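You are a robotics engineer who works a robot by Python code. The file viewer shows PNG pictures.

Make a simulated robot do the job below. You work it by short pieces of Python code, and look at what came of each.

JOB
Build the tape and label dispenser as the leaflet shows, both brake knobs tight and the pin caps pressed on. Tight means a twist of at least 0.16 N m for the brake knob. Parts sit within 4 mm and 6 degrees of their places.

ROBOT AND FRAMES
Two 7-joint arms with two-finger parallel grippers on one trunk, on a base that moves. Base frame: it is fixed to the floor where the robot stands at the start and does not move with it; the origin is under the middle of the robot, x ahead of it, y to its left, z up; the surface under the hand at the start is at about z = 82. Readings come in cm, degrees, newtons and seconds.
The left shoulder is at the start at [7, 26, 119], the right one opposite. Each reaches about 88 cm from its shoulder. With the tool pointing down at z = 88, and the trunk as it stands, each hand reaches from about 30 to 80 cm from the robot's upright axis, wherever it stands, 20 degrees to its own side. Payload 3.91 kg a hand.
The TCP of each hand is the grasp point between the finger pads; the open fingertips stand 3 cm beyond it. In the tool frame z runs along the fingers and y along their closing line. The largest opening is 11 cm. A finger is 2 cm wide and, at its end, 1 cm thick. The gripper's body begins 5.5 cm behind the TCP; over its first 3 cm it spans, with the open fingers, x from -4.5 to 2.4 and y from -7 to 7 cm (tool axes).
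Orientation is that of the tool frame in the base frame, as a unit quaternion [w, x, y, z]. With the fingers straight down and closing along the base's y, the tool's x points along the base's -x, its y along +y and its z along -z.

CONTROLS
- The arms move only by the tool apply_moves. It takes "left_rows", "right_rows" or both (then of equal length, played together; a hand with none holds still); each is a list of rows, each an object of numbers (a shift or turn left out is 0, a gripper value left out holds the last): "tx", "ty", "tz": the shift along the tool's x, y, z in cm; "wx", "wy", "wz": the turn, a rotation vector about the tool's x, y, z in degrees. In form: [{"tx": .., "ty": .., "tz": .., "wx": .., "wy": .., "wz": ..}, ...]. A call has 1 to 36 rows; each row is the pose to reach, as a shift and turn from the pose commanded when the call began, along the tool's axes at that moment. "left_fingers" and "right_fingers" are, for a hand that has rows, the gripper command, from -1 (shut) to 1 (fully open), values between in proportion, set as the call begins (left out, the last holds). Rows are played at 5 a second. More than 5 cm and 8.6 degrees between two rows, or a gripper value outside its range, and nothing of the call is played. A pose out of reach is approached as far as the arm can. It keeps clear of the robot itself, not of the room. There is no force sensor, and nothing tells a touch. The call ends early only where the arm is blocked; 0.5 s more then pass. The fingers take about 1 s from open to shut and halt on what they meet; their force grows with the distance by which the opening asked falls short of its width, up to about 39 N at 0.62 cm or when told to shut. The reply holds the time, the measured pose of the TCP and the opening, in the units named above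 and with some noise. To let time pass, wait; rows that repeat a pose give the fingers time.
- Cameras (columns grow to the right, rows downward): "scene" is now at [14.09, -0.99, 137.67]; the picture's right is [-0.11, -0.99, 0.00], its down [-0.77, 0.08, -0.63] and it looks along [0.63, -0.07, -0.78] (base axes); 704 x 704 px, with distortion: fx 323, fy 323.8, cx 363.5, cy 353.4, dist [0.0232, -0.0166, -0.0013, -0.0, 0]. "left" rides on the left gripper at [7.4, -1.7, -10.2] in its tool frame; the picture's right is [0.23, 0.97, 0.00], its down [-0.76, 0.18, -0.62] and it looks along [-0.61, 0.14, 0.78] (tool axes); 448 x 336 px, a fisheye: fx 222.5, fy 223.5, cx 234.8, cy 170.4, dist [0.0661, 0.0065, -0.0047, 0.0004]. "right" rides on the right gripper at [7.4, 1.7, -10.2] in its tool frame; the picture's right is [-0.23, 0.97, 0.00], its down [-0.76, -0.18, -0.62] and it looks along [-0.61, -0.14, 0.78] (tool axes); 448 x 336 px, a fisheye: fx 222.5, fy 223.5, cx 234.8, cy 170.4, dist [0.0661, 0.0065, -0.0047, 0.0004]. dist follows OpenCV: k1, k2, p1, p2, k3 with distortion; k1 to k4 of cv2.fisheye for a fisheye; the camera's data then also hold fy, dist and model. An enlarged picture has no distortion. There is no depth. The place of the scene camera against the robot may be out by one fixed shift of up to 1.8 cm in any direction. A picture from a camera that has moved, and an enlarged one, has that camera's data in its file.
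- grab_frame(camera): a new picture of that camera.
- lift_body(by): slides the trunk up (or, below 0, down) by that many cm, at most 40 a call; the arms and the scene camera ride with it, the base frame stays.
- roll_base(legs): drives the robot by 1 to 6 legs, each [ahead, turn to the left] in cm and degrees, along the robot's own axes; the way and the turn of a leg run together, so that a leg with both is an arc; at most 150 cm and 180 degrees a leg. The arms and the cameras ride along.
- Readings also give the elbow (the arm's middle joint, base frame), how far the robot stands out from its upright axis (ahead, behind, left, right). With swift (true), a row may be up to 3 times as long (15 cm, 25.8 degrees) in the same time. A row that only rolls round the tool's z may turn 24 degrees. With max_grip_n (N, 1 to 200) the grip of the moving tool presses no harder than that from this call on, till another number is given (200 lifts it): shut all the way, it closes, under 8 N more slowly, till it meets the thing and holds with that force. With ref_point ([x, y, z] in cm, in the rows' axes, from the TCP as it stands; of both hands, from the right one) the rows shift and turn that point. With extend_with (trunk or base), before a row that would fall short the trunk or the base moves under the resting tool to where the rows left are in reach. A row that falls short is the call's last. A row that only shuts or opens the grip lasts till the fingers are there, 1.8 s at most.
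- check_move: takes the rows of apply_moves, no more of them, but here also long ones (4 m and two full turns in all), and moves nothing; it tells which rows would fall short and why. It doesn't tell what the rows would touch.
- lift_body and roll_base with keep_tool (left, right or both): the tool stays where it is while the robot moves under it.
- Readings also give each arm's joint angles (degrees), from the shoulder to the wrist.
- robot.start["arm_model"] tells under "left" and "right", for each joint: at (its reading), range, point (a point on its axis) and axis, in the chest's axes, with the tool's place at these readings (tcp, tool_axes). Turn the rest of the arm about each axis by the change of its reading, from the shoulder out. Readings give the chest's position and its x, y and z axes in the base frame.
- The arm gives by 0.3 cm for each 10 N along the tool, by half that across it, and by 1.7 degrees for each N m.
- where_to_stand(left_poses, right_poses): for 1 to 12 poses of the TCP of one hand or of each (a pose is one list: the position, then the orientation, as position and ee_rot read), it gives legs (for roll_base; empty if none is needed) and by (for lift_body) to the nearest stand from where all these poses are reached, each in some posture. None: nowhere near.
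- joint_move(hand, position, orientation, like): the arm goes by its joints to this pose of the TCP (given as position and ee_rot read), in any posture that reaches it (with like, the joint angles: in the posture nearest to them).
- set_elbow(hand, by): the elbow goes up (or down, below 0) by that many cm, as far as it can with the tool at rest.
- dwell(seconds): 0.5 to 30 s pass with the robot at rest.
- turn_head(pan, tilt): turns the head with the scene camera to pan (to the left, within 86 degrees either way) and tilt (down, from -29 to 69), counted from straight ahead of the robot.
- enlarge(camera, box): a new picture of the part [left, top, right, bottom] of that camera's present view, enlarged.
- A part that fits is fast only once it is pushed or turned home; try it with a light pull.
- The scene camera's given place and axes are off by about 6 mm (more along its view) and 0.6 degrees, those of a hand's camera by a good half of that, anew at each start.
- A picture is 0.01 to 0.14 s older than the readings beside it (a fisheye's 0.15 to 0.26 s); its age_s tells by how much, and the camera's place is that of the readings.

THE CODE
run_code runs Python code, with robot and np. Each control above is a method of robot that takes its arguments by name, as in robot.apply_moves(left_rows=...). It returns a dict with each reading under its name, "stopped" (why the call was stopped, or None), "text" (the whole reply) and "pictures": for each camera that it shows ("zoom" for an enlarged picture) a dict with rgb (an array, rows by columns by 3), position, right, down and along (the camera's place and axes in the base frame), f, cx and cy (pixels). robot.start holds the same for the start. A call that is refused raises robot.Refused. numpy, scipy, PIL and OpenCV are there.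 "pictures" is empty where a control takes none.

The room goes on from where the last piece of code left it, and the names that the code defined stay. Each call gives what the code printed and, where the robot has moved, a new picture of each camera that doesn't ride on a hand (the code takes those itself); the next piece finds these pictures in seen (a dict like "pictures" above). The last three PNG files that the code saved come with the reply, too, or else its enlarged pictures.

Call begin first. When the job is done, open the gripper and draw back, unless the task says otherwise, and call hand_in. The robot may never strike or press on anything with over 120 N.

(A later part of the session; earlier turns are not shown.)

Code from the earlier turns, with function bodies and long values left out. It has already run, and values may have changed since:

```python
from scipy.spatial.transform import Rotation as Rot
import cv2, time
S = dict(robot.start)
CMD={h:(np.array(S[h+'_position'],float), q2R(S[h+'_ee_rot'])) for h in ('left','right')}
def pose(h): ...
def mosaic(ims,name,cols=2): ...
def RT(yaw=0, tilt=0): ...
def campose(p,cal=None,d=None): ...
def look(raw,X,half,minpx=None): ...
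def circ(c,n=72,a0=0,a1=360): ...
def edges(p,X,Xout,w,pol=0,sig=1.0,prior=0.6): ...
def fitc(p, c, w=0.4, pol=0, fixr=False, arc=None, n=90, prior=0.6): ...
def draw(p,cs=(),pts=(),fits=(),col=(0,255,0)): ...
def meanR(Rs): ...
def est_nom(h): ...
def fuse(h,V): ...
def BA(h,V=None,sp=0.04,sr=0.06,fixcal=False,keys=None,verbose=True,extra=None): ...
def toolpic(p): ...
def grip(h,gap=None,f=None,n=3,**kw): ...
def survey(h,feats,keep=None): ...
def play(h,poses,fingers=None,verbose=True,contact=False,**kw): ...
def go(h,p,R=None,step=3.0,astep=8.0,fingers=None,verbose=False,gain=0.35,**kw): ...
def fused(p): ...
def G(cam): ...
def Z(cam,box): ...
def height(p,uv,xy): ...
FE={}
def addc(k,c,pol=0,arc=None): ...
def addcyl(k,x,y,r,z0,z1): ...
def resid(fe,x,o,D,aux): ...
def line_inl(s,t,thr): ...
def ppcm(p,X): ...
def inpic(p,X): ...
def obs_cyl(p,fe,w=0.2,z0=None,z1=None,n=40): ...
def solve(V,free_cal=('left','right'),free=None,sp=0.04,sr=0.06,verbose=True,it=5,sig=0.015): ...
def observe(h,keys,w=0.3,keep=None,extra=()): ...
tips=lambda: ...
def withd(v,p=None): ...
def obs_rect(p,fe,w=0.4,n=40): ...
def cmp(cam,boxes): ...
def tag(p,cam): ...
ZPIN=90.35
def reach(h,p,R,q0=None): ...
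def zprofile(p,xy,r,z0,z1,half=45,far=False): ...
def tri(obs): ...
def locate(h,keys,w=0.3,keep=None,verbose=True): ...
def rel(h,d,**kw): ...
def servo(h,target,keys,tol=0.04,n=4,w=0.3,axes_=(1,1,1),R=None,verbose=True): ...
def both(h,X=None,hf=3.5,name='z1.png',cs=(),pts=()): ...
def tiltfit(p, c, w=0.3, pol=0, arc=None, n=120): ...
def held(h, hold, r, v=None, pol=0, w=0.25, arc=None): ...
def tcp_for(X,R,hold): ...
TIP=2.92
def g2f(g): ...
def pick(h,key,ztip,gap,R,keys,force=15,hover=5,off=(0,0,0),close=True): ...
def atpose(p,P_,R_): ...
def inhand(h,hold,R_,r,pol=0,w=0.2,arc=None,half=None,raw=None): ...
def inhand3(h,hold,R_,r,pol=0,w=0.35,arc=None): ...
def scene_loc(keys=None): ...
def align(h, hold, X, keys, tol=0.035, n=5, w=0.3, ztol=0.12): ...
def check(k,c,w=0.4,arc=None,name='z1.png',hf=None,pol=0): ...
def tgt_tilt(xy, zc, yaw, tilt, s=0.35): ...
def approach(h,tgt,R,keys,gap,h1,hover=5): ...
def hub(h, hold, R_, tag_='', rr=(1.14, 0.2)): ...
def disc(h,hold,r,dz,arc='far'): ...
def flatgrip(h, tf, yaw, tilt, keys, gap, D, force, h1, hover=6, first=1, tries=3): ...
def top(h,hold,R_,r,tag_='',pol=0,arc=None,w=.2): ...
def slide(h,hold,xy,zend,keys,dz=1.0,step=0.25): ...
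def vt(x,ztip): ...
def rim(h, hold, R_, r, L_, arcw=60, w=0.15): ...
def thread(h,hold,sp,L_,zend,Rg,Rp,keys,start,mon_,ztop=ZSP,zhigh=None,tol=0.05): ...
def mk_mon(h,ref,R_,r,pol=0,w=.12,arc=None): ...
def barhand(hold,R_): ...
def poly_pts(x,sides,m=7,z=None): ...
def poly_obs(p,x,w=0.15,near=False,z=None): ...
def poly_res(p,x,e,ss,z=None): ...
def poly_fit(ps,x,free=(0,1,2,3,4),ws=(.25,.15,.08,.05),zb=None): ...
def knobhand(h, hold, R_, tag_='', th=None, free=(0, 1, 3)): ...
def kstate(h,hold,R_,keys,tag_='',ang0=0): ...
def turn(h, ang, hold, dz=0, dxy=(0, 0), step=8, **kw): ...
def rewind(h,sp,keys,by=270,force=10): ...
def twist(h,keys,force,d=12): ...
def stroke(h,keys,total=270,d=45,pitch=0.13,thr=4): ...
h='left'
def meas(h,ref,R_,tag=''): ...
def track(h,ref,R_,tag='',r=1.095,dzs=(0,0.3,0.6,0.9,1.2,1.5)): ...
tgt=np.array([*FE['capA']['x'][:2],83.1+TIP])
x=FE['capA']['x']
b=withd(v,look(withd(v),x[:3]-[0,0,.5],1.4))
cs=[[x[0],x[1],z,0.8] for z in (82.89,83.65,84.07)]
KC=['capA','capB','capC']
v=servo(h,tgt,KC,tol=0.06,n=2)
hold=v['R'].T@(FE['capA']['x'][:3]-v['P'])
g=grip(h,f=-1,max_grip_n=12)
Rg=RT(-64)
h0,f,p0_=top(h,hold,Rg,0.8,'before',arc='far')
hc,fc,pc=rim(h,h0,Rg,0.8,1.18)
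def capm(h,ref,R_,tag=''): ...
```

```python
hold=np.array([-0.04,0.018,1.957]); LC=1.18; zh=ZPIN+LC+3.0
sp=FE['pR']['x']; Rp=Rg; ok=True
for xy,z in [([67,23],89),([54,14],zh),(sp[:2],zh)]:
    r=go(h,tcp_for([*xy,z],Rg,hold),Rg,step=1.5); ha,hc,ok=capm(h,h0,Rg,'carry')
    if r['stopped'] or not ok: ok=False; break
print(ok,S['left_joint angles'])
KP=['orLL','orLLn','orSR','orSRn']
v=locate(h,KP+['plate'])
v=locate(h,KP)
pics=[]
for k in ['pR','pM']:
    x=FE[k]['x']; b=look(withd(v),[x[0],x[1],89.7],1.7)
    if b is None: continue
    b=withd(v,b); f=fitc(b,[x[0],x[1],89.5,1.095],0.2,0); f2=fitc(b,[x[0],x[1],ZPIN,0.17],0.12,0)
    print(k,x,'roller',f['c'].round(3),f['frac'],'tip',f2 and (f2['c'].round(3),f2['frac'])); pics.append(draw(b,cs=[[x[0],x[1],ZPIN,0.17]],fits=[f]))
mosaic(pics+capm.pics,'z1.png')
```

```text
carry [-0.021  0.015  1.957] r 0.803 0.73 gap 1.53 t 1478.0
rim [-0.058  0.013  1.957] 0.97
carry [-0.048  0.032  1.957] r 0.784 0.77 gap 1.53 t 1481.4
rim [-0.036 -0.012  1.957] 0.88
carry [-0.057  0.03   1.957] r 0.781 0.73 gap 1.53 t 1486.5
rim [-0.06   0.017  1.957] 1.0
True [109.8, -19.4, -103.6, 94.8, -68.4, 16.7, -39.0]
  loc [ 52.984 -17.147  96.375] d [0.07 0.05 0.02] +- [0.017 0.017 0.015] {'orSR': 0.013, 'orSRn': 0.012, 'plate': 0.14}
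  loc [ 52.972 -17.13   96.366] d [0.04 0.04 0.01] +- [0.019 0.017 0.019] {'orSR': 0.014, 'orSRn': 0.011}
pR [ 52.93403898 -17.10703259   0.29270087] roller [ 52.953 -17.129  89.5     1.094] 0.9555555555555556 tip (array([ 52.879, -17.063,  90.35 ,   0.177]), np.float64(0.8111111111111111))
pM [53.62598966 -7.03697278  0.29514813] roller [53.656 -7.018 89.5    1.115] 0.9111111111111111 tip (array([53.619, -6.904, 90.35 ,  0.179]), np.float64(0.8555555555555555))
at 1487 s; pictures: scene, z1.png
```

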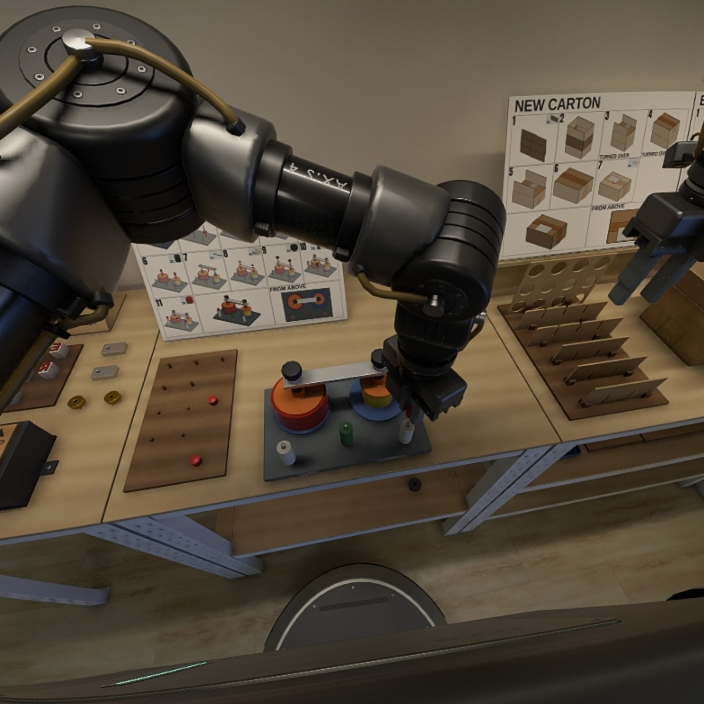

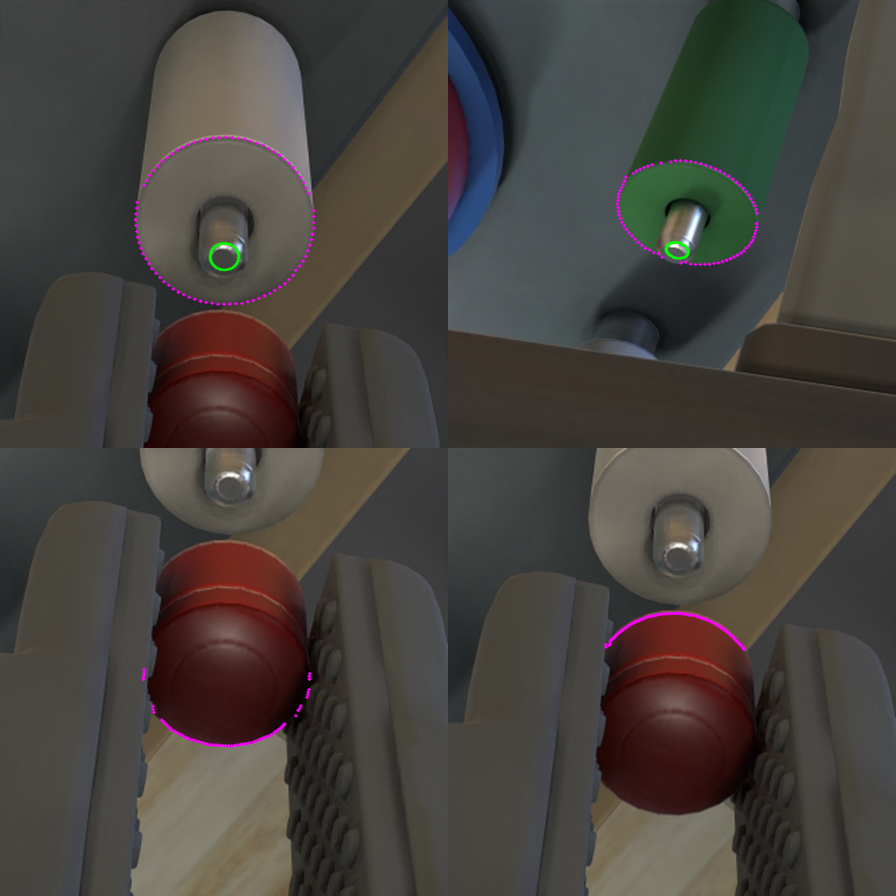

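```python
ZPIN=90.48
addc('rR',[52.953,-17.129,89.5,1.094],0,'near'); addc('rM',[53.65,-7.03,89.5,1.1],0,None)
hold=np.array([-0.045,0.015,1.957]); sp=np.array([52.925,-17.11])
KP=['orSR','orSRn','rR','rM']
X=[sp[0],sp[1],ZPIN+LC+0.3]
go(h,tcp_for(X,Rp,hold),Rp,step=0.6,verbose=True)
v,e=align(h,hold,X,KP,tol=0.04); print(v['stats'], np.degrees(Rot.from_matrix(v['R']@Rp.T).as_rotvec()).round(2))
ha,hc,ok=capm(h,h0,Rg,'aligned')
def pstep(d,keys,corr=True,step=0.15):
    v=locate(h,keys,verbose=False); Xh=v['P']+v['R']@hold; e=(sp[:2]-Xh[:2]); e=e*(np.abs(e)>0.035)*0.7*corr
    r=rel(h,[e[0],e[1],d],step=step,contact=True)
    v=locate(h,keys,verbose=False); Xh=v['P']+v['R']@hold
    ha,fa,pa=inhand(h,h0,Rg,0.79,0,.25,'far')
    print('cmd z',CMD[h][0][2].round(2),'read z',pose(h)[0][2],'lag',(pose(h)[0][2]-CMD[h][0][2]).round(2),'vis rim',Xh.round(3),'inhand',ha.round(3),round(fa['frac'],2),'gap',S[h+'_finger_gap'],list(v['ob']),r['stopped'])
    return v,Xh,ha,pose(h)[0][2]-CMD[h][0][2]
print(CMD[h][0],pose(h)[0])
if ok and np.abs(e[:2]).max()<0.06:
    for d in [-0.45,-0.3]:
        v,Xh,ha,lag=pstep(d,KP)
        if lag>0.2 or np.abs(ha-h0).max()>0.1: break
both(h,np.array([sp[0],sp[1],90.5]),2.5)
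```

```text
left at [ 52.86 -17.16  93.78] err [-0.1  -0.02 -0.14] rot [ 0.1 -0.2 -0.2] gap 1.53 j [ 108  -20 -107   94  -66   14  -39] t 1488.4
  align e [0.004 0.053 0.087] +- [0.017 0.014 0.013] ['orSR', 'orSRn', 'rR']
  align e [-0.031 -0.035 -0.003] +- [0.017 0.014 0.013] ['orSR', 'orSRn', 'rR']
{'orSR': 0.016, 'orSRn': 0.013, 'rR': 0.003} [ 0.09 -0.35 -0.09]
aligned [-0.05   0.031  1.957] r 0.783 0.73 gap 1.53 t 1489.3
rim [-0.024  0.009  1.957] 0.88
[ 52.92814326 -17.09629767  93.95610251] [ 52.88 -17.06  93.95]
cmd z 93.51 read z 93.41 lag -0.1 vis rim [ 52.89  -17.153  91.506] inhand [-0.056  0.036  1.957] 0.76 gap 1.53 ['orSR', 'orSRn', 'rR'] None
cmd z 93.21 read z 93.21 lag 0.0 vis rim [ 52.937 -17.079  91.233] inhand [-0.048  0.039  1.957] 0.71 gap 1.53 ['orSR', 'orSRn', 'rR'] None
at 1492 s; pictures: scene, z1.png
```

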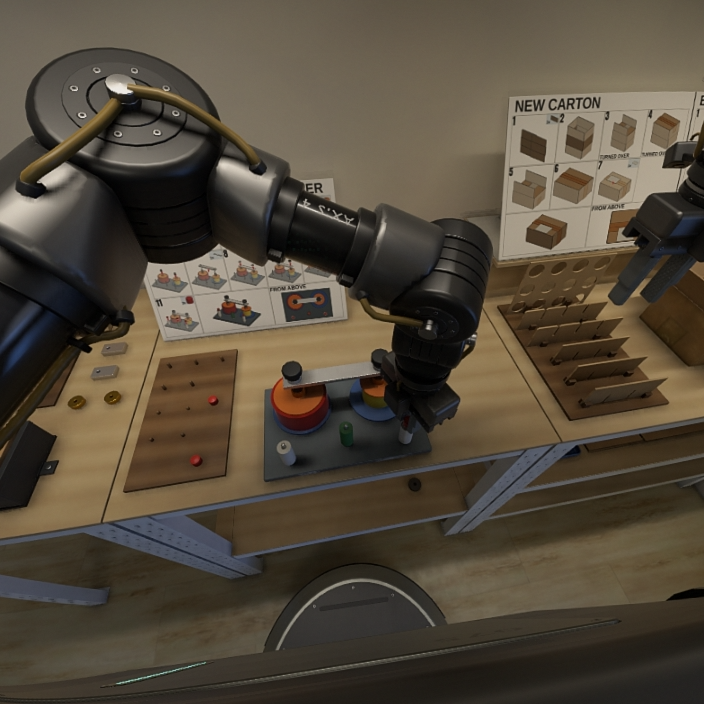

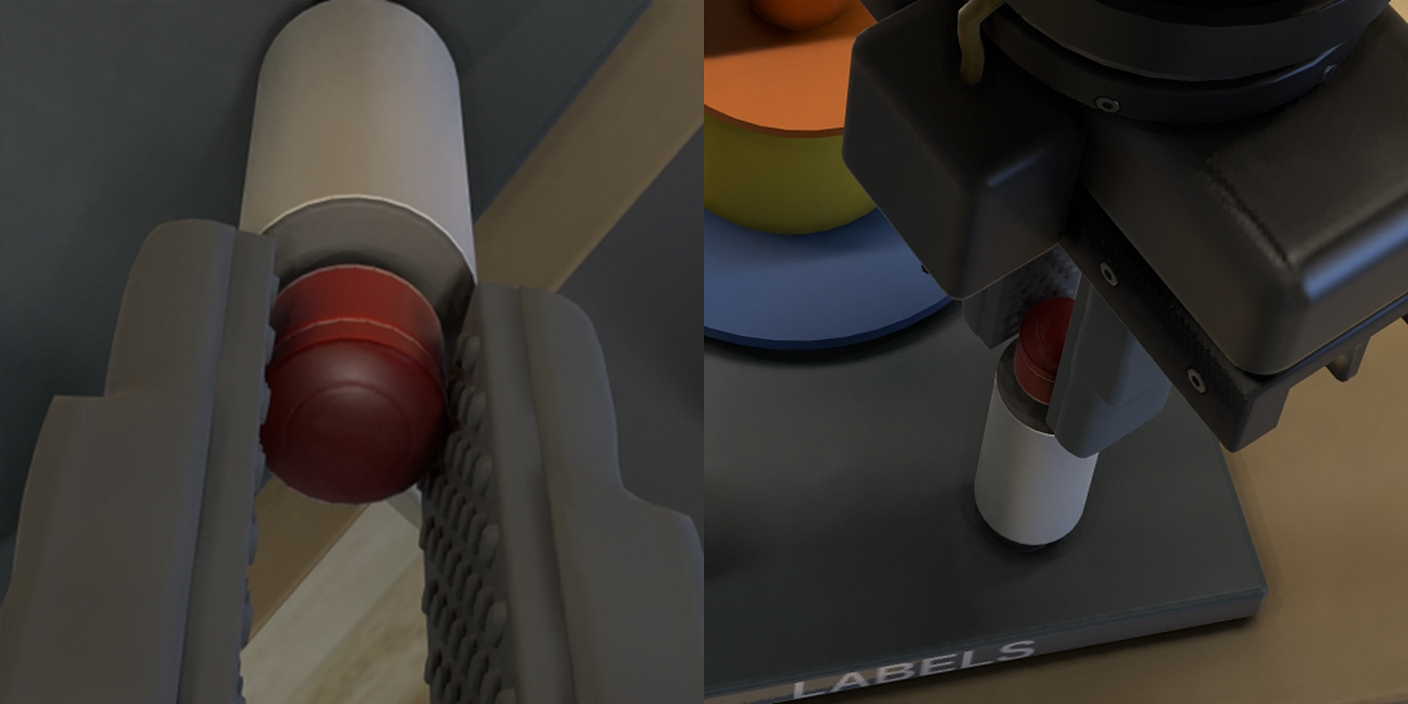

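```python
for d in [-0.2,-0.2,-0.2,-0.2,-0.15]:
    v,Xh,ha,lag=pstep(d,KP,corr=False)
    if lag>0.3 or np.abs(ha-h0).max()>0.1: break
both(h,np.array([sp[0],sp[1],90.2]),2.5)
```

```text
cmd z 93.01 read z 93.03 lag 0.02 vis rim [ 52.959 -17.1    91.053] inhand [-0.052  0.033  1.957] 0.76 gap 1.53 ['orSR', 'orSRn', 'rR'] None
cmd z 92.81 read z 92.78 lag -0.03 vis rim [ 52.968 -17.098  90.819] inhand [-0.045  0.037  1.957] 0.73 gap 1.53 ['orSR', 'orSRn', 'rR'] None
cmd z 92.61 read z 92.58 lag -0.03 vis rim [ 52.973 -17.068  90.674] inhand [-0.051  0.034  1.957] 0.76 gap 1.53 ['orSR', 'orSRn', 'rR'] None
cmd z 92.41 read z 92.58 lag 0.17 vis rim [ 52.969 -17.071  90.671] inhand [-0.056  0.034  1.957] 0.76 gap 1.53 ['orSR', 'orSRn', 'rR'] None
cmd z 92.26 read z 92.46 lag 0.2 vis rim [ 52.967 -17.076  90.577] inhand [-0.11   0.037  1.957] 0.74 gap 1.54 ['orSR', 'orSRn', 'rR'] None
at 1498 s; pictures: scene, z1.png
```

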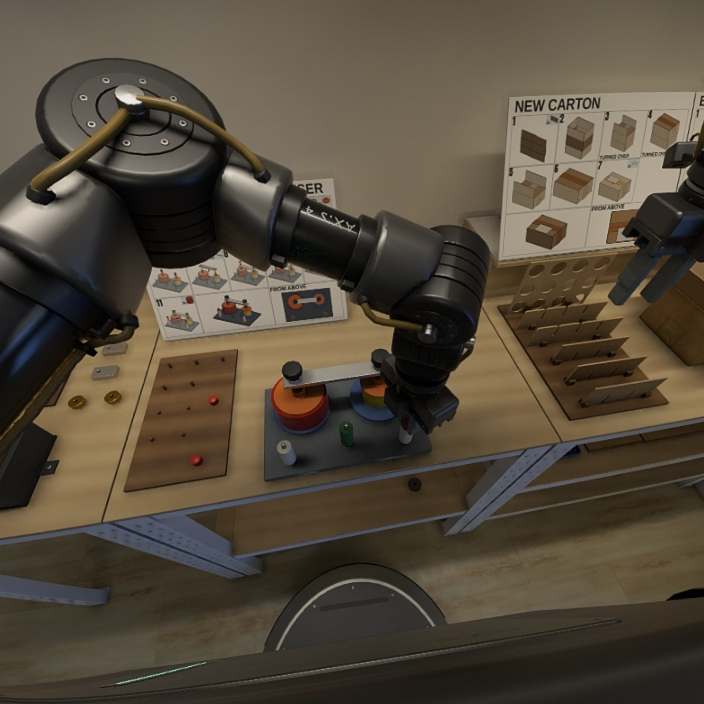

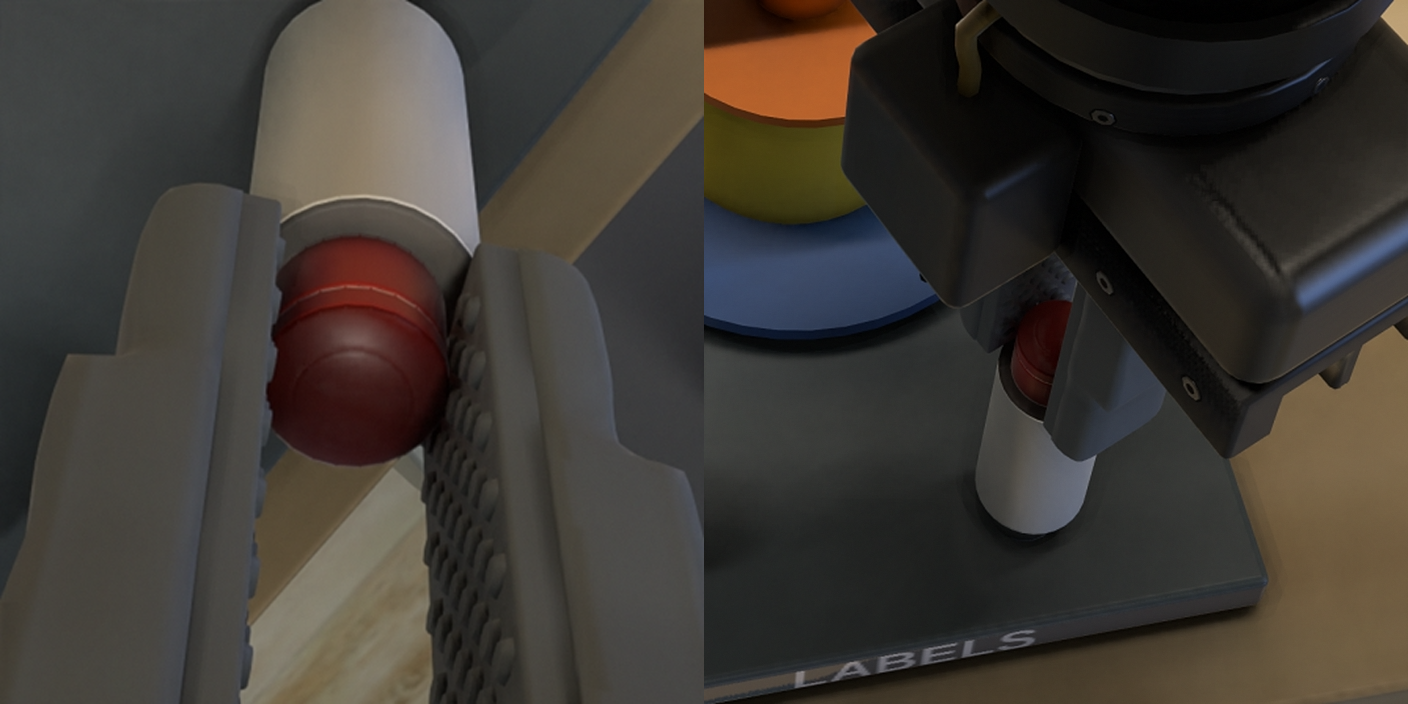

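```python
rel(h,[0,0,0.3],step=0.15,contact=True)
grip(h,2.6)
rel(h,[0,0,1.9],step=0.6)
def capfit(k,keys,z=90.68,name=None):
    v=locate(h,keys,verbose=False); x=FE[k]['x']; b=withd(v,look(withd(v),[x[0],x[1],z-0.6],1.7))
    f=fitc(b,[x[0],x[1],z,0.79],0.2,0,arc='far'); o=campose(b)[0]
    # height at which the ray through the fitted centre meets the pin axis
    d=f['c'][:3]-o; t=np.dot(x[:2]-o[:2],d[:2])/np.dot(d[:2],d[:2]); P=o+t*d
    print(k,'cap rim',P.round(3),'side off',np.linalg.norm(P[:2]-x[:2]).round(3),'r',(f['c'][3]*t).round(3),round(f['frac'],2),list(v['ob']))
    capfit.p=draw(b,fits=[f]); return P
capfit('pR',KP); pics=[capfit.p]
print(grip(h,f=-1,max_grip_n=20))
def press(sp,keys,ztop=90.85,lagmax=0.75):
    v=servo(h,[sp[0],sp[1],ztop+TIP+0.3],keys,tol=0.07,n=2); z0=CMD[h][0].copy()
    for d in [-0.4,-0.3,-0.3,-0.25,-0.2,-0.2]:
        r=rel(h,[0,0,d],step=0.15,contact=True); v=locate(h,keys,verbose=False); lag=pose(h)[0][2]-CMD[h][0][2]
        print('  cmd',CMD[h][0][2].round(2),'lag',lag.round(2),'tip',(v['P']+v['R']@[0,0,TIP]).round(2),r['stopped'])
        if lag>lagmax or r['stopped']: break
    play(h,[CMD[h]]*3,verbose=False,contact=True)
    G(h); a=look(G(h),[sp[0],sp[1],90.3],2.2); press.p=a['rgb']
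    go(h,z0,gain=0,step=0.3,contact=True)
press(sp,KP); pics.append(press.p)
grip(h,2.6); capfit('pR',KP); pics.append(capfit.p)
mosaic(pics,'z1.png')
```

```text
pR cap rim [ 52.941 -17.101  90.819] side off 0.009 r 0.796 1.0 ['orSR', 'orSRn', 'rR']
0.0
  servo e [-0.107  0.012 -0.361] +- [0.015 0.011 0.013] ['orSR', 'orSRn', 'rR', 'rM']
  servo e [ 0.003 -0.053  0.026] +- [0.017 0.014 0.013] ['orSR', 'orSRn', 'rR']
  cmd 93.7 lag 0.21 tip [ 52.95 -17.09  91.01] None
left at [ 52.89 -17.13  93.9 ] err [ 0.04 -0.07  0.5 ] rot [ 0.2 -0.2  0. ] gap 0.0 j [ 107  -20 -106   94  -66   14  -39] t 1508.6
  cmd 93.4 lag 0.5 tip [ 52.95 -17.11  91.01] None
left at [ 52.88 -17.14  93.89] err [ 0.03 -0.08  0.79] rot [-0.  -0.3  0.1] gap 0.0 j [ 107  -20 -106   94  -66   14  -39] t 1509.8
  cmd 93.1 lag 0.79 tip [ 52.95 -17.12  91.  ] None
pR cap rim [ 52.94  -17.102  90.816] side off 0.008 r 0.795 1.0 ['orSR', 'orSRn', 'rR']
at 1514 s; pictures: scene, z1.png
```

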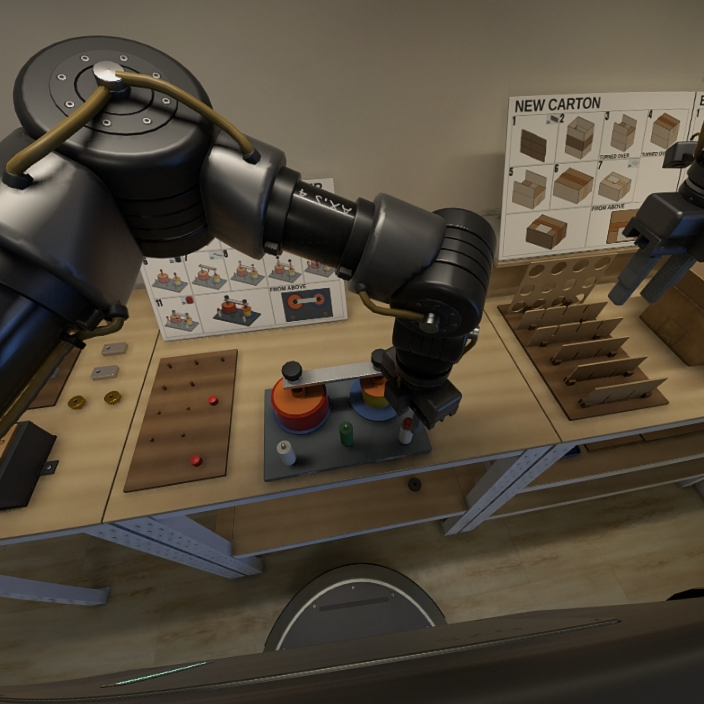

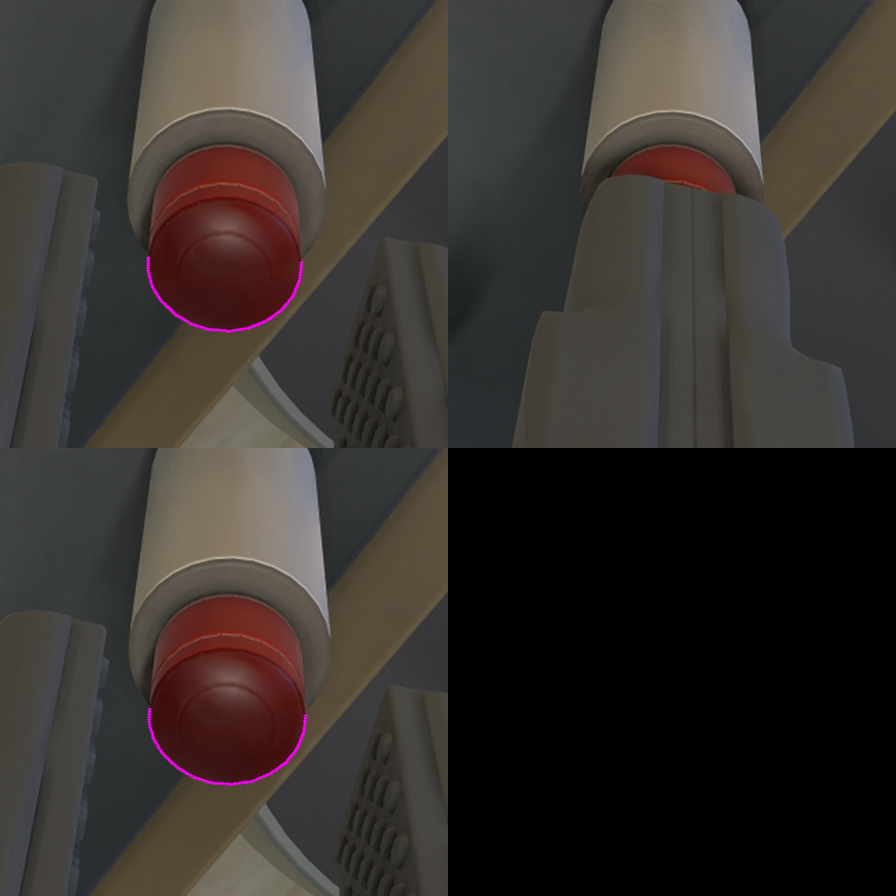

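```python
def pulltest(k,sp,keys,force=6,up=(0.15,0.2)):
    v=servo(h,[sp[0],sp[1],89.95+TIP],keys,tol=0.06,n=3) if abs(pose(h)[0][2]-89.95-TIP)<0.5 else None
    if v is None:
        v=locate(h,keys,verbose=False); rel(h,np.array([sp[0],sp[1],89.95+TIP])-v['P'],step=0.4); v=servo(h,[sp[0],sp[1],89.95+TIP],keys,tol=0.06,n=2)
    print('gap',grip(h,f=-1,max_grip_n=force)); P0=capfit(k,keys); pics=[capfit.p]; print('  lag',(pose(h)[0][2]-CMD[h][0][2]).round(2))
    for d in up:
        rel(h,[0,0,d],step=0.1,contact=True); v=locate(h,keys,verbose=False); print('  cmd',CMD[h][0][2].round(2),'lag',(pose(h)[0][2]-CMD[h][0][2]).round(2),'tcp',v['P'].round(2)); P=capfit(k,keys); pics.append(capfit.p)
    return P[2]-P0[2],pics
dz,pics=pulltest('pR',sp,KP); print(dz)
mosaic(pics,'z1.png')
```

```text
servo e [-0.03  -0.017  0.034] +- [0.016 0.013 0.013] ['orSR', 'orSRn', 'rR']
gap 1.55
pR cap rim [ 52.939 -17.103  90.836] side off 0.007 r 0.784 0.83 ['orSR', 'orSRn', 'rR']
  lag -0.09
  cmd 93.01 lag -0.23 tcp [ 52.93 -17.06  92.81]
pR cap rim [ 52.939 -17.103  90.835] side off 0.006 r 0.785 0.83 ['orSR', 'orSRn', 'rR']
  cmd 93.21 lag -0.14 tcp [ 52.93 -17.09  93.04]
pR cap rim [ 52.934 -17.107  90.789] side off 0.001 r 0.811 0.82 ['orSR', 'orSRn', 'rR']
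-0.04743093423108746
at 1520 s; pictures: scene, z1.png
```

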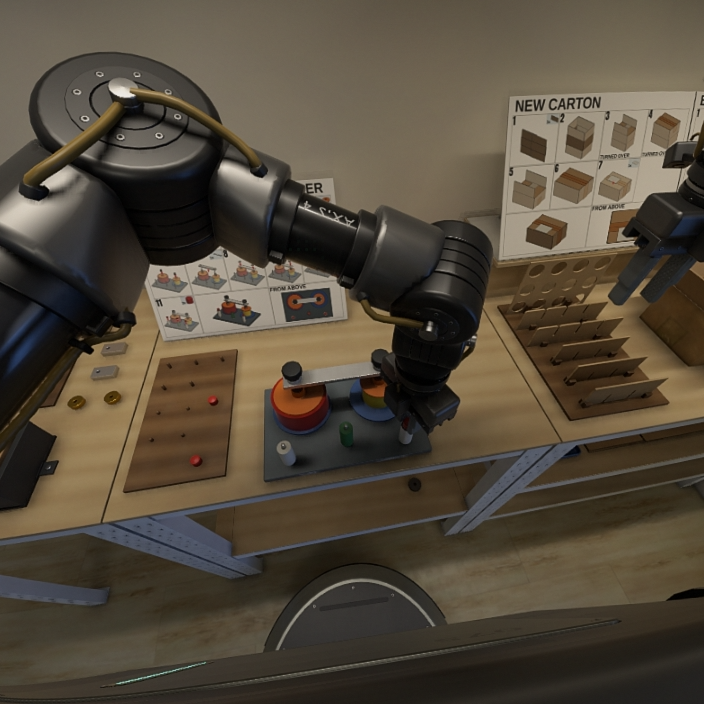

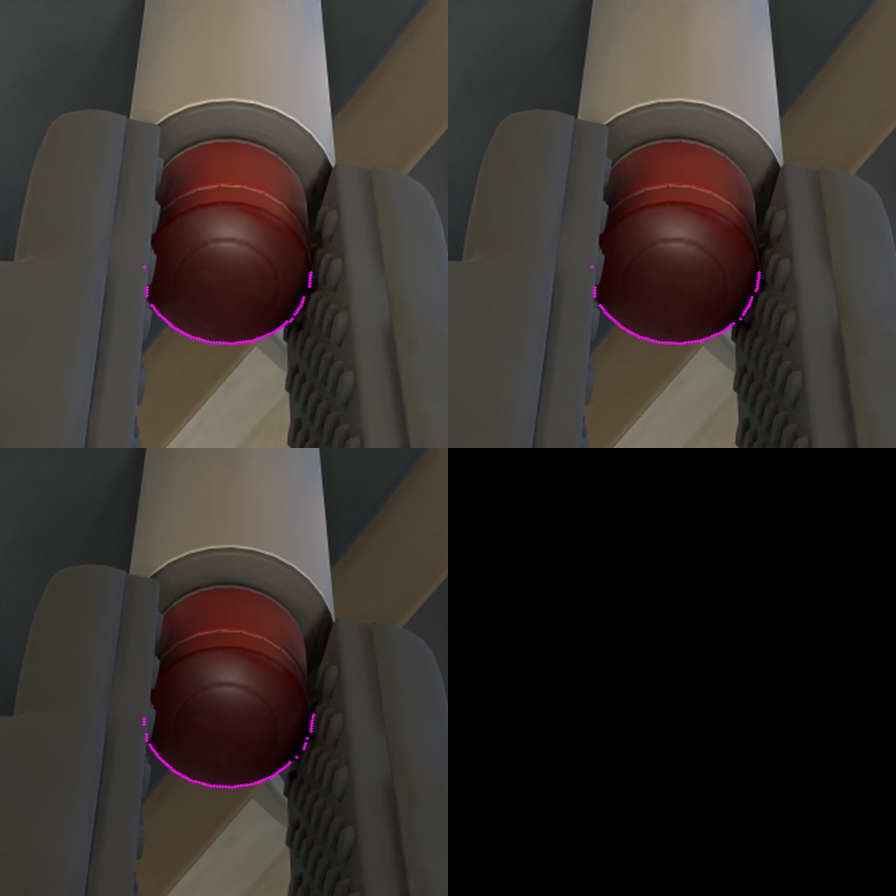

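```python
grip(h,2.6); rel(h,[0,0,1.5],step=0.6); capfit('pR',KP)
rel(h,[0,0,2.0],step=1.0)
go(h,[53,14,97],Rg,step=2.5)
def pickcap(k,KC):
    tgt=np.array([*FE[k]['x'][:2],83.1+TIP])
    v=approach(h,tgt,Rg,KC,2.6,2.5,hover=7)
    hd=v['R'].T@(FE[k]['x'][:3]-v['P']); print(v['P'],hd)
    print('gap',grip(h,f=-1,max_grip_n=12))
    G(h); h0,f,p0_=top(h,hd,Rg,0.79,'before',arc='far')
    for d in [0.6,2.0]:
        rel(h,[0,0,d],step=0.25 if d<1 else 0.5); ha,hc,ok=capm(h,h0,Rg,'lift')
        if not ok: break
    return h0,ok
h0,ok=pickcap('capB',['capA_','capB','capC'][1:]); print(ok)
both(h,hf=2.5)
```

```text
pR cap rim [ 52.938 -17.104  90.81 ] side off 0.005 r 0.797 1.0 ['orSR', 'orSRn', 'rR']
  servo e [0.004 0.105 0.079] +- [0.013 0.018 0.022] ['capB', 'capC']
  servo e [-0.032  0.042 -0.064] +- [0.013 0.018 0.022] ['capB', 'capC']
  servo e [-0.054 -0.068  0.042] +- [0.021 0.024 0.036] ['capB']
  servo e [ 0.053  0.011 -0.019] +- [0.021 0.024 0.036] ['capB']
[65.19915827 17.94648263 86.03930154] [ 0.00730704 -0.05162342  1.97132884]
gap 1.53
before [-0.063  0.041  1.971] r 0.778 0.71 gap 1.53 t 1538.2
lift [-0.069  0.048  1.971] r 0.768 0.74 gap 1.53 t 1539.6
rim [-0.011  0.015  1.971] 0.91
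lift [-0.101  0.038  1.971] r 0.739 0.81 gap 1.53 t 1541.4
rim [-0.024  0.04   1.971] 0.91
True
at 1541 s; pictures: scene, z1.png
```

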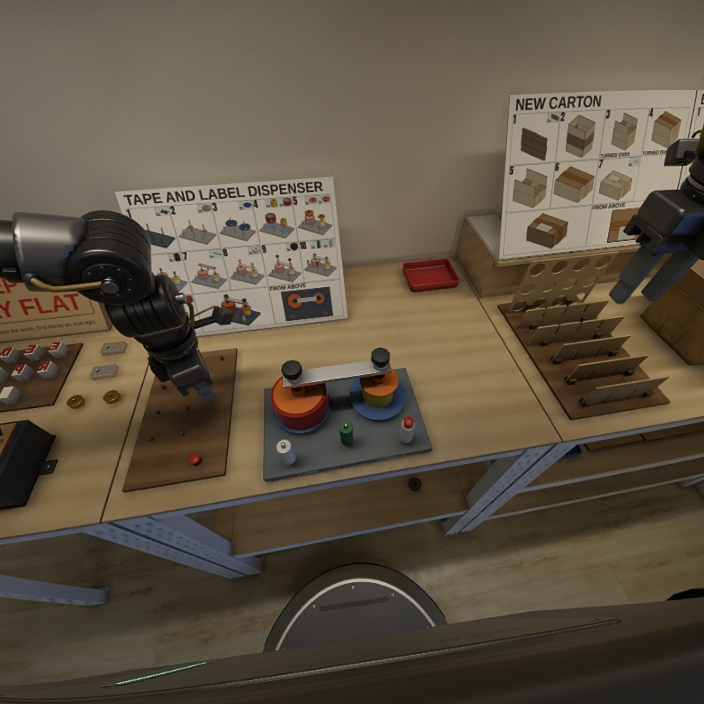

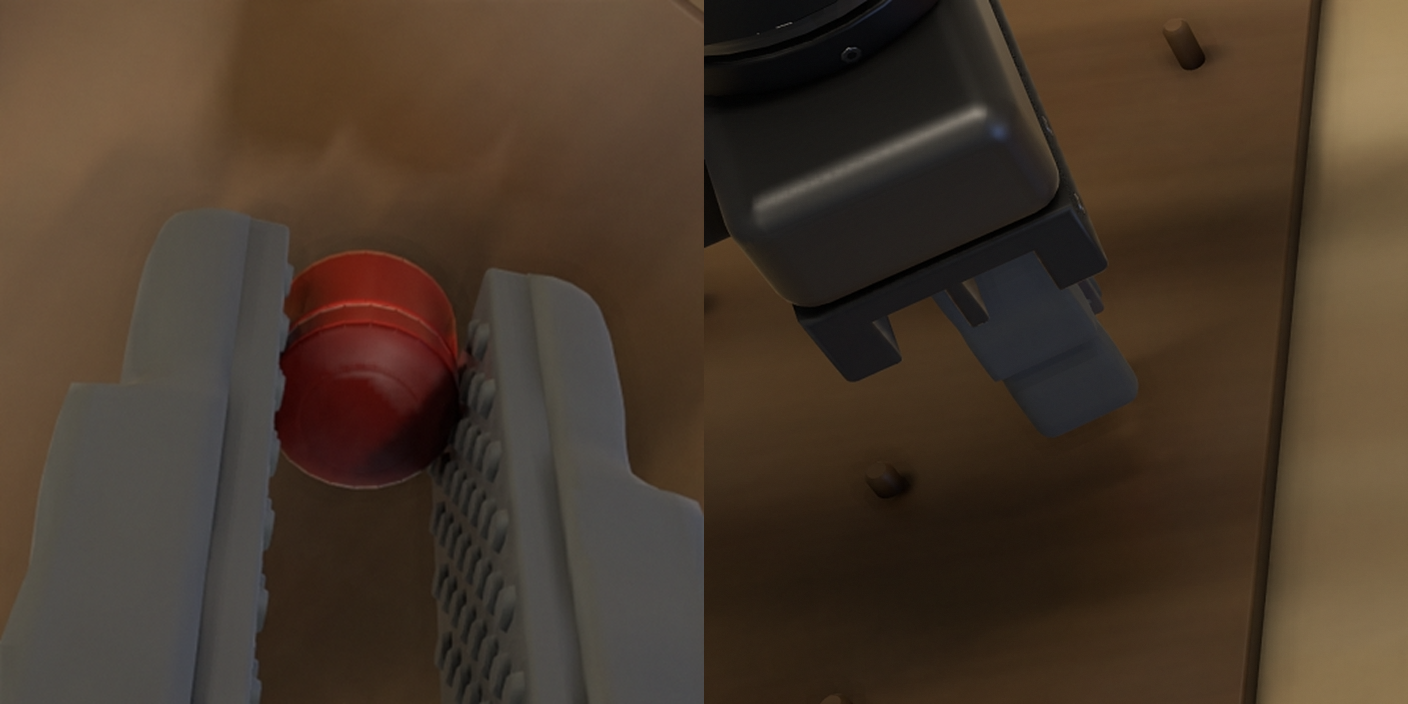

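```python
h0=np.array([-0.05,0.03,1.971]); hold=np.array([-0.035,0.02,1.971]); zh=ZPIN+LC+3.0
sp=FE['pM']['x'][:2].copy(); ok=True
for xy,z in [([63,17],89),([54,13],zh),(sp[:2],zh)]:
    r=go(h,tcp_for([*xy,z],Rg,hold),Rg,step=1.5); ha,hc,ok=capm(h,h0,Rg,'carry')
    if r['stopped'] or not ok: ok=False; break
print(ok,S['left_joint angles'])
def tipfit(k,keys):
    v=locate(h,keys); x=FE[k]['x']; b=withd(v,look(withd(v),[x[0],x[1],89.7],1.7))
    f=fitc(b,[x[0],x[1],89.5,1.095],0.2,0); f2=fitc(b,[x[0],x[1],ZPIN,0.17],0.1,0)
    print(k,x,'roller',f['c'].round(3),round(f['frac'],2),'tip',f2['c'].round(3),round(f2['frac'],2)); tipfit.p=draw(b,fits=[f,f2]); return f['c'],f2['c']
cr,ct=tipfit('pM',['orLL','orLLn','orSR','orSRn','tapeL','rM','capC'])
mosaic([tipfit.p]+capm.pics,'z1.png')
```

```text
carry [-0.098  0.039  1.971] r 0.742 0.73 gap 1.53 t 1542.9
rim [-0.008  0.013  1.971] 0.91
carry [-0.04   0.034  1.971] r 0.774 0.78 gap 1.53 t 1545.7
rim [-0.021 -0.011  1.971] 0.89
carry [-0.045  0.039  1.971] r 0.771 0.77 gap 1.53 t 1549.4
rim [-0.042  0.022  1.971] 0.82
True [109.6, -4.3, -104.4, 112.5, -67.8, 12.2, -37.4]
  loc [53.795 -7.036 96.609] d [0.02 0.01 0.03] +- [0.019 0.015 0.017] {'orLLn': 0.009, 'rM': 0.006}
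pM [53.62598966 -7.03697278  0.29514813] roller [53.654 -7.027 89.5    1.095] 0.98 tip [53.607 -7.042 90.48   0.195] 0.8
at 1549 s; pictures: scene, z1.png
```

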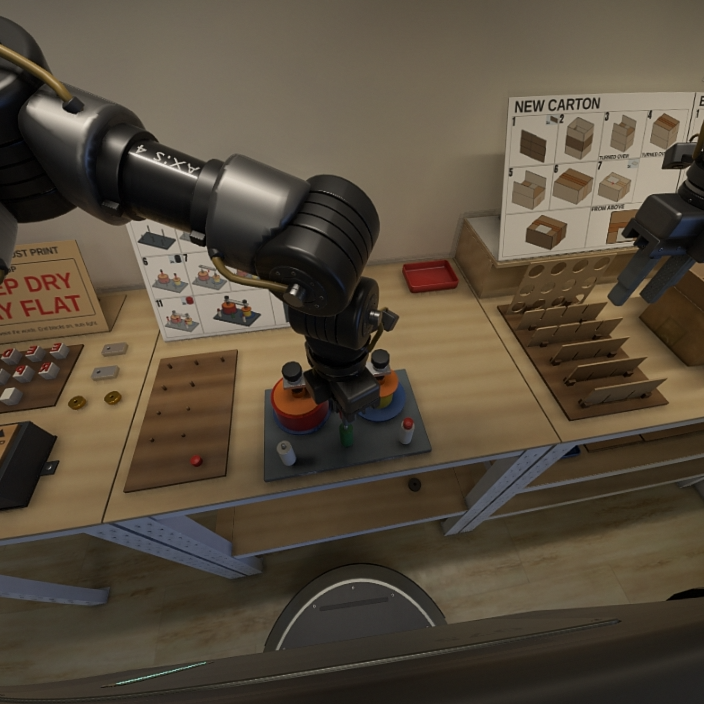

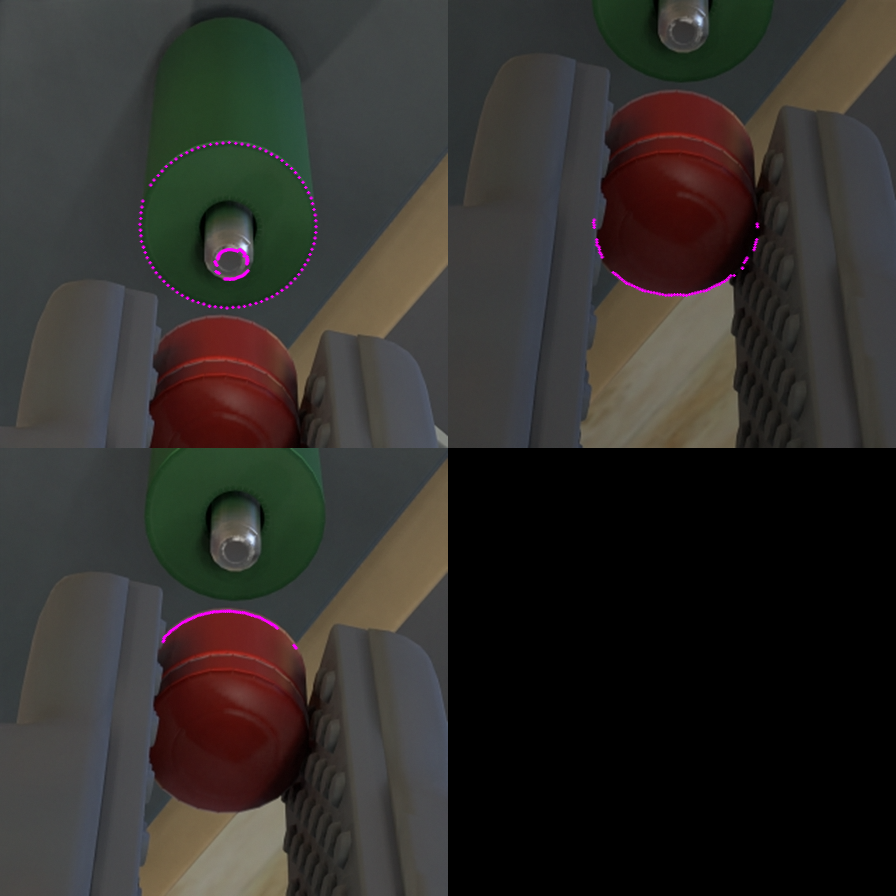

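```python
addc('rM',cr,0,'near'); sp=np.array([53.615,-7.04]); hold=np.array([-0.03,0.02,1.971]); h0=np.array([-0.035,0.03,1.971])
KP=['orLL','orLLn','tapeL','rM']
def putcap(KP):
    X=[sp[0],sp[1],ZPIN+LC+0.3]
    go(h,tcp_for(X,Rp,hold),Rp,step=0.6,verbose=True)
    v,e=align(h,hold,X,KP,tol=0.04); print(v['stats'], np.degrees(Rot.from_matrix(v['R']@Rp.T).as_rotvec()).round(2))
    ha,hc,ok=capm(h,h0,Rg,'aligned')
    if not(ok and np.abs(e[:2]).max()<0.065): return False
    for i,d in enumerate([-0.45,-0.3,-0.25,-0.25,-0.2,-0.15,-0.15]):
        v,Xh,ha,lag=pstep(d,KP,corr=i<2)
        if lag>0.25 or np.abs(ha-h0).max()>0.1: break
    return Xh[2]<90.95
ok=putcap(KP); print(ok)
both(h,np.array([sp[0],sp[1],90.2]),2.5)
```

```text
left at [53.64 -7.05 93.95] err [-0.01  0.01  0.02] rot [-0.   0.2 -0. ] gap 1.53 j [ 106   -5 -107  112  -67    9  -38] t 1551.3
  align e [-0.031  0.06   0.007] +- [0.017 0.013 0.015] ['orLL', 'orLLn', 'rM']
  align e [-0.033  0.057 -0.003] +- [0.017 0.013 0.016] ['orLL', 'orLLn', 'rM']
  align e [ 0.046 -0.04   0.032] +- [0.017 0.013 0.015] ['orLL', 'orLLn', 'rM']
  align e [ 0.044 -0.04   0.032] +- [0.017 0.012 0.015] ['orLL', 'orLLn', 'rM']
  align e [-0.07  -0.     0.036] +- [0.017 0.013 0.015] ['orLL', 'orLLn', 'rM']
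  align e [0.008 0.009 0.052] +- [0.017 0.013 0.015] ['orLL', 'orLLn', 'rM']
{'orLL': 0.011, 'orLLn': 0.008, 'rM': 0.004} [-0.04  0.16  0.03]
aligned [-0.044  0.037  1.971] r 0.768 0.84 gap 1.53 t 1555.7
rim [-0.006  0.013  1.971] 0.91
cmd z 93.49 read z 93.54 lag 0.05 vis rim [53.626 -7.077 91.529] inhand [-0.042  0.035  1.971] 0.83 gap 1.53 ['orLL', 'orLLn', 'rM'] None
cmd z 93.19 read z 93.16 lag -0.03 vis rim [53.615 -7.049 91.17 ] inhand [-0.041  0.035  1.971] 0.82 gap 1.53 ['orLL', 'orLLn', 'rM'] None
cmd z 92.94 read z 92.87 lag -0.07 vis rim [53.642 -7.06  90.894] inhand [-0.04   0.036  1.971] 0.81 gap 1.53 ['orLL', 'orLLn', 'rM'] None
cmd z 92.69 read z 92.59 lag -0.1 vis rim [53.601 -7.002 90.676] inhand [-0.04   0.036  1.971] 0.77 gap 1.53 ['orLLn', 'rM'] None
cmd z 92.49 read z 92.68 lag 0.19 vis rim [53.613 -7.03  90.691] inhand [-0.039  0.035  1.971] 0.78 gap 1.53 ['rM'] None
cmd z 92.34 read z 92.67 lag 0.33 vis rim [53.609 -7.041 90.689] inhand [-0.043  0.034  1.971] 0.76 gap 1.53 ['rM'] None
True
at 1563 s; pictures: scene, z1.png
```

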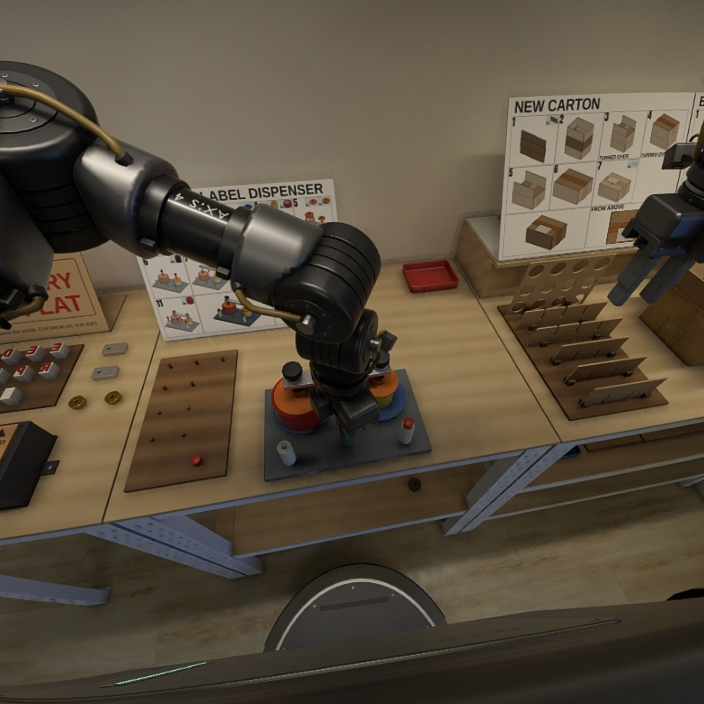

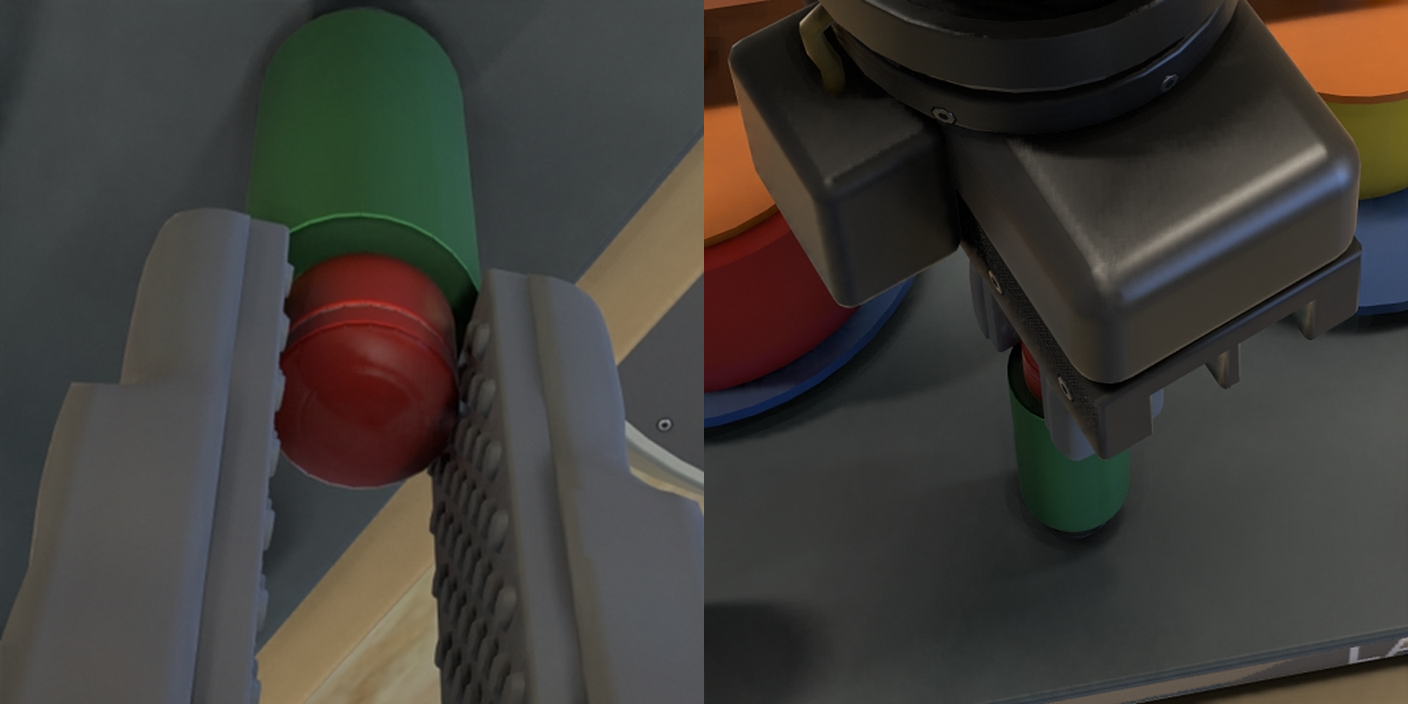

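```python
def finishcap(k,KP):
    rel(h,[0,0,0.3],step=0.15,contact=True); grip(h,2.6); rel(h,[0,0,2.0],step=0.6)
    capfit(k,KP); pics=[capfit.p]
    print(grip(h,f=-1,max_grip_n=20))
    press(sp,KP,ztop=91.0); pics.append(press.p)
    grip(h,2.6); capfit(k,KP); pics.append(capfit.p)
    dz,p2=pulltest(k,sp,KP,up=(0.15,0.25)); print('cap rose by',dz)
    mosaic(pics+p2[-1:],'z1.png'); return dz
dz=finishcap('pM',KP)
```

```text
pM cap rim [53.635 -7.03  90.628] side off 0.012 r 0.804 0.99 ['orLLn', 'rM']
0.0
  servo e [-0.018  0.02  -0.398] +- [0.018 0.014 0.017] ['orLLn', 'rM']
  servo e [ 0.021 -0.029  0.02 ] +- [0.017 0.013 0.017] ['orLLn', 'rM']
  cmd 93.84 lag 0.05 tip [53.63 -6.98 90.9 ] None
left at [53.52 -6.93 93.89] err [-0.06  0.04  0.35] rot [ 0.1 -0.3 -0. ] gap 0.0 j [ 106   -5 -106  112  -68    8  -37] t 1574.1
  cmd 93.54 lag 0.35 tip [53.64 -6.98 90.88] None
left at [53.52 -6.92 93.88] err [-0.06  0.05  0.64] rot [ 0.1 -0.4 -0. ] gap 0.0 j [ 106   -5 -106  112  -68    8  -38] t 1575.4
  cmd 93.24 lag 0.64 tip [53.66 -6.97 90.89] None
left at [53.52 -6.94 93.87] err [-0.06  0.03  0.88] rot [ 0.1 -0.5 -0. ] gap 0.0 j [ 106   -5 -106  112  -68    8  -38] t 1576.6
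  cmd 92.99 lag 0.88 tip [53.66 -6.98 90.88] None
pM cap rim [53.627 -7.036 90.656] side off 0.002 r 0.803 0.99 ['orLLn', 'rM']
  servo e [-0.015 -0.025 -0.008] +- [0.016 0.013 0.016] ['orLLn', 'rM']
gap 1.53
pM cap rim [53.628 -7.036 90.673] side off 0.002 r 0.788 0.94 ['orLLn', 'rM']
  lag 0.06
  cmd 93.04 lag -0.06 tcp [53.64 -7.03 92.88]
pM cap rim [53.626 -7.037 90.67 ] side off 0.0 r 0.792 0.93 ['orLLn', 'rM']
  cmd 93.29 lag -0.2 tcp [53.66 -7.05 93.08]
pM cap rim [53.628 -7.035 90.671] side off 0.002 r 0.793 0.87 ['orLL', 'orLLn', 'rM']
cap rose by -0.002537243487267915
at 1587 s; pictures: scene, z1.png
```

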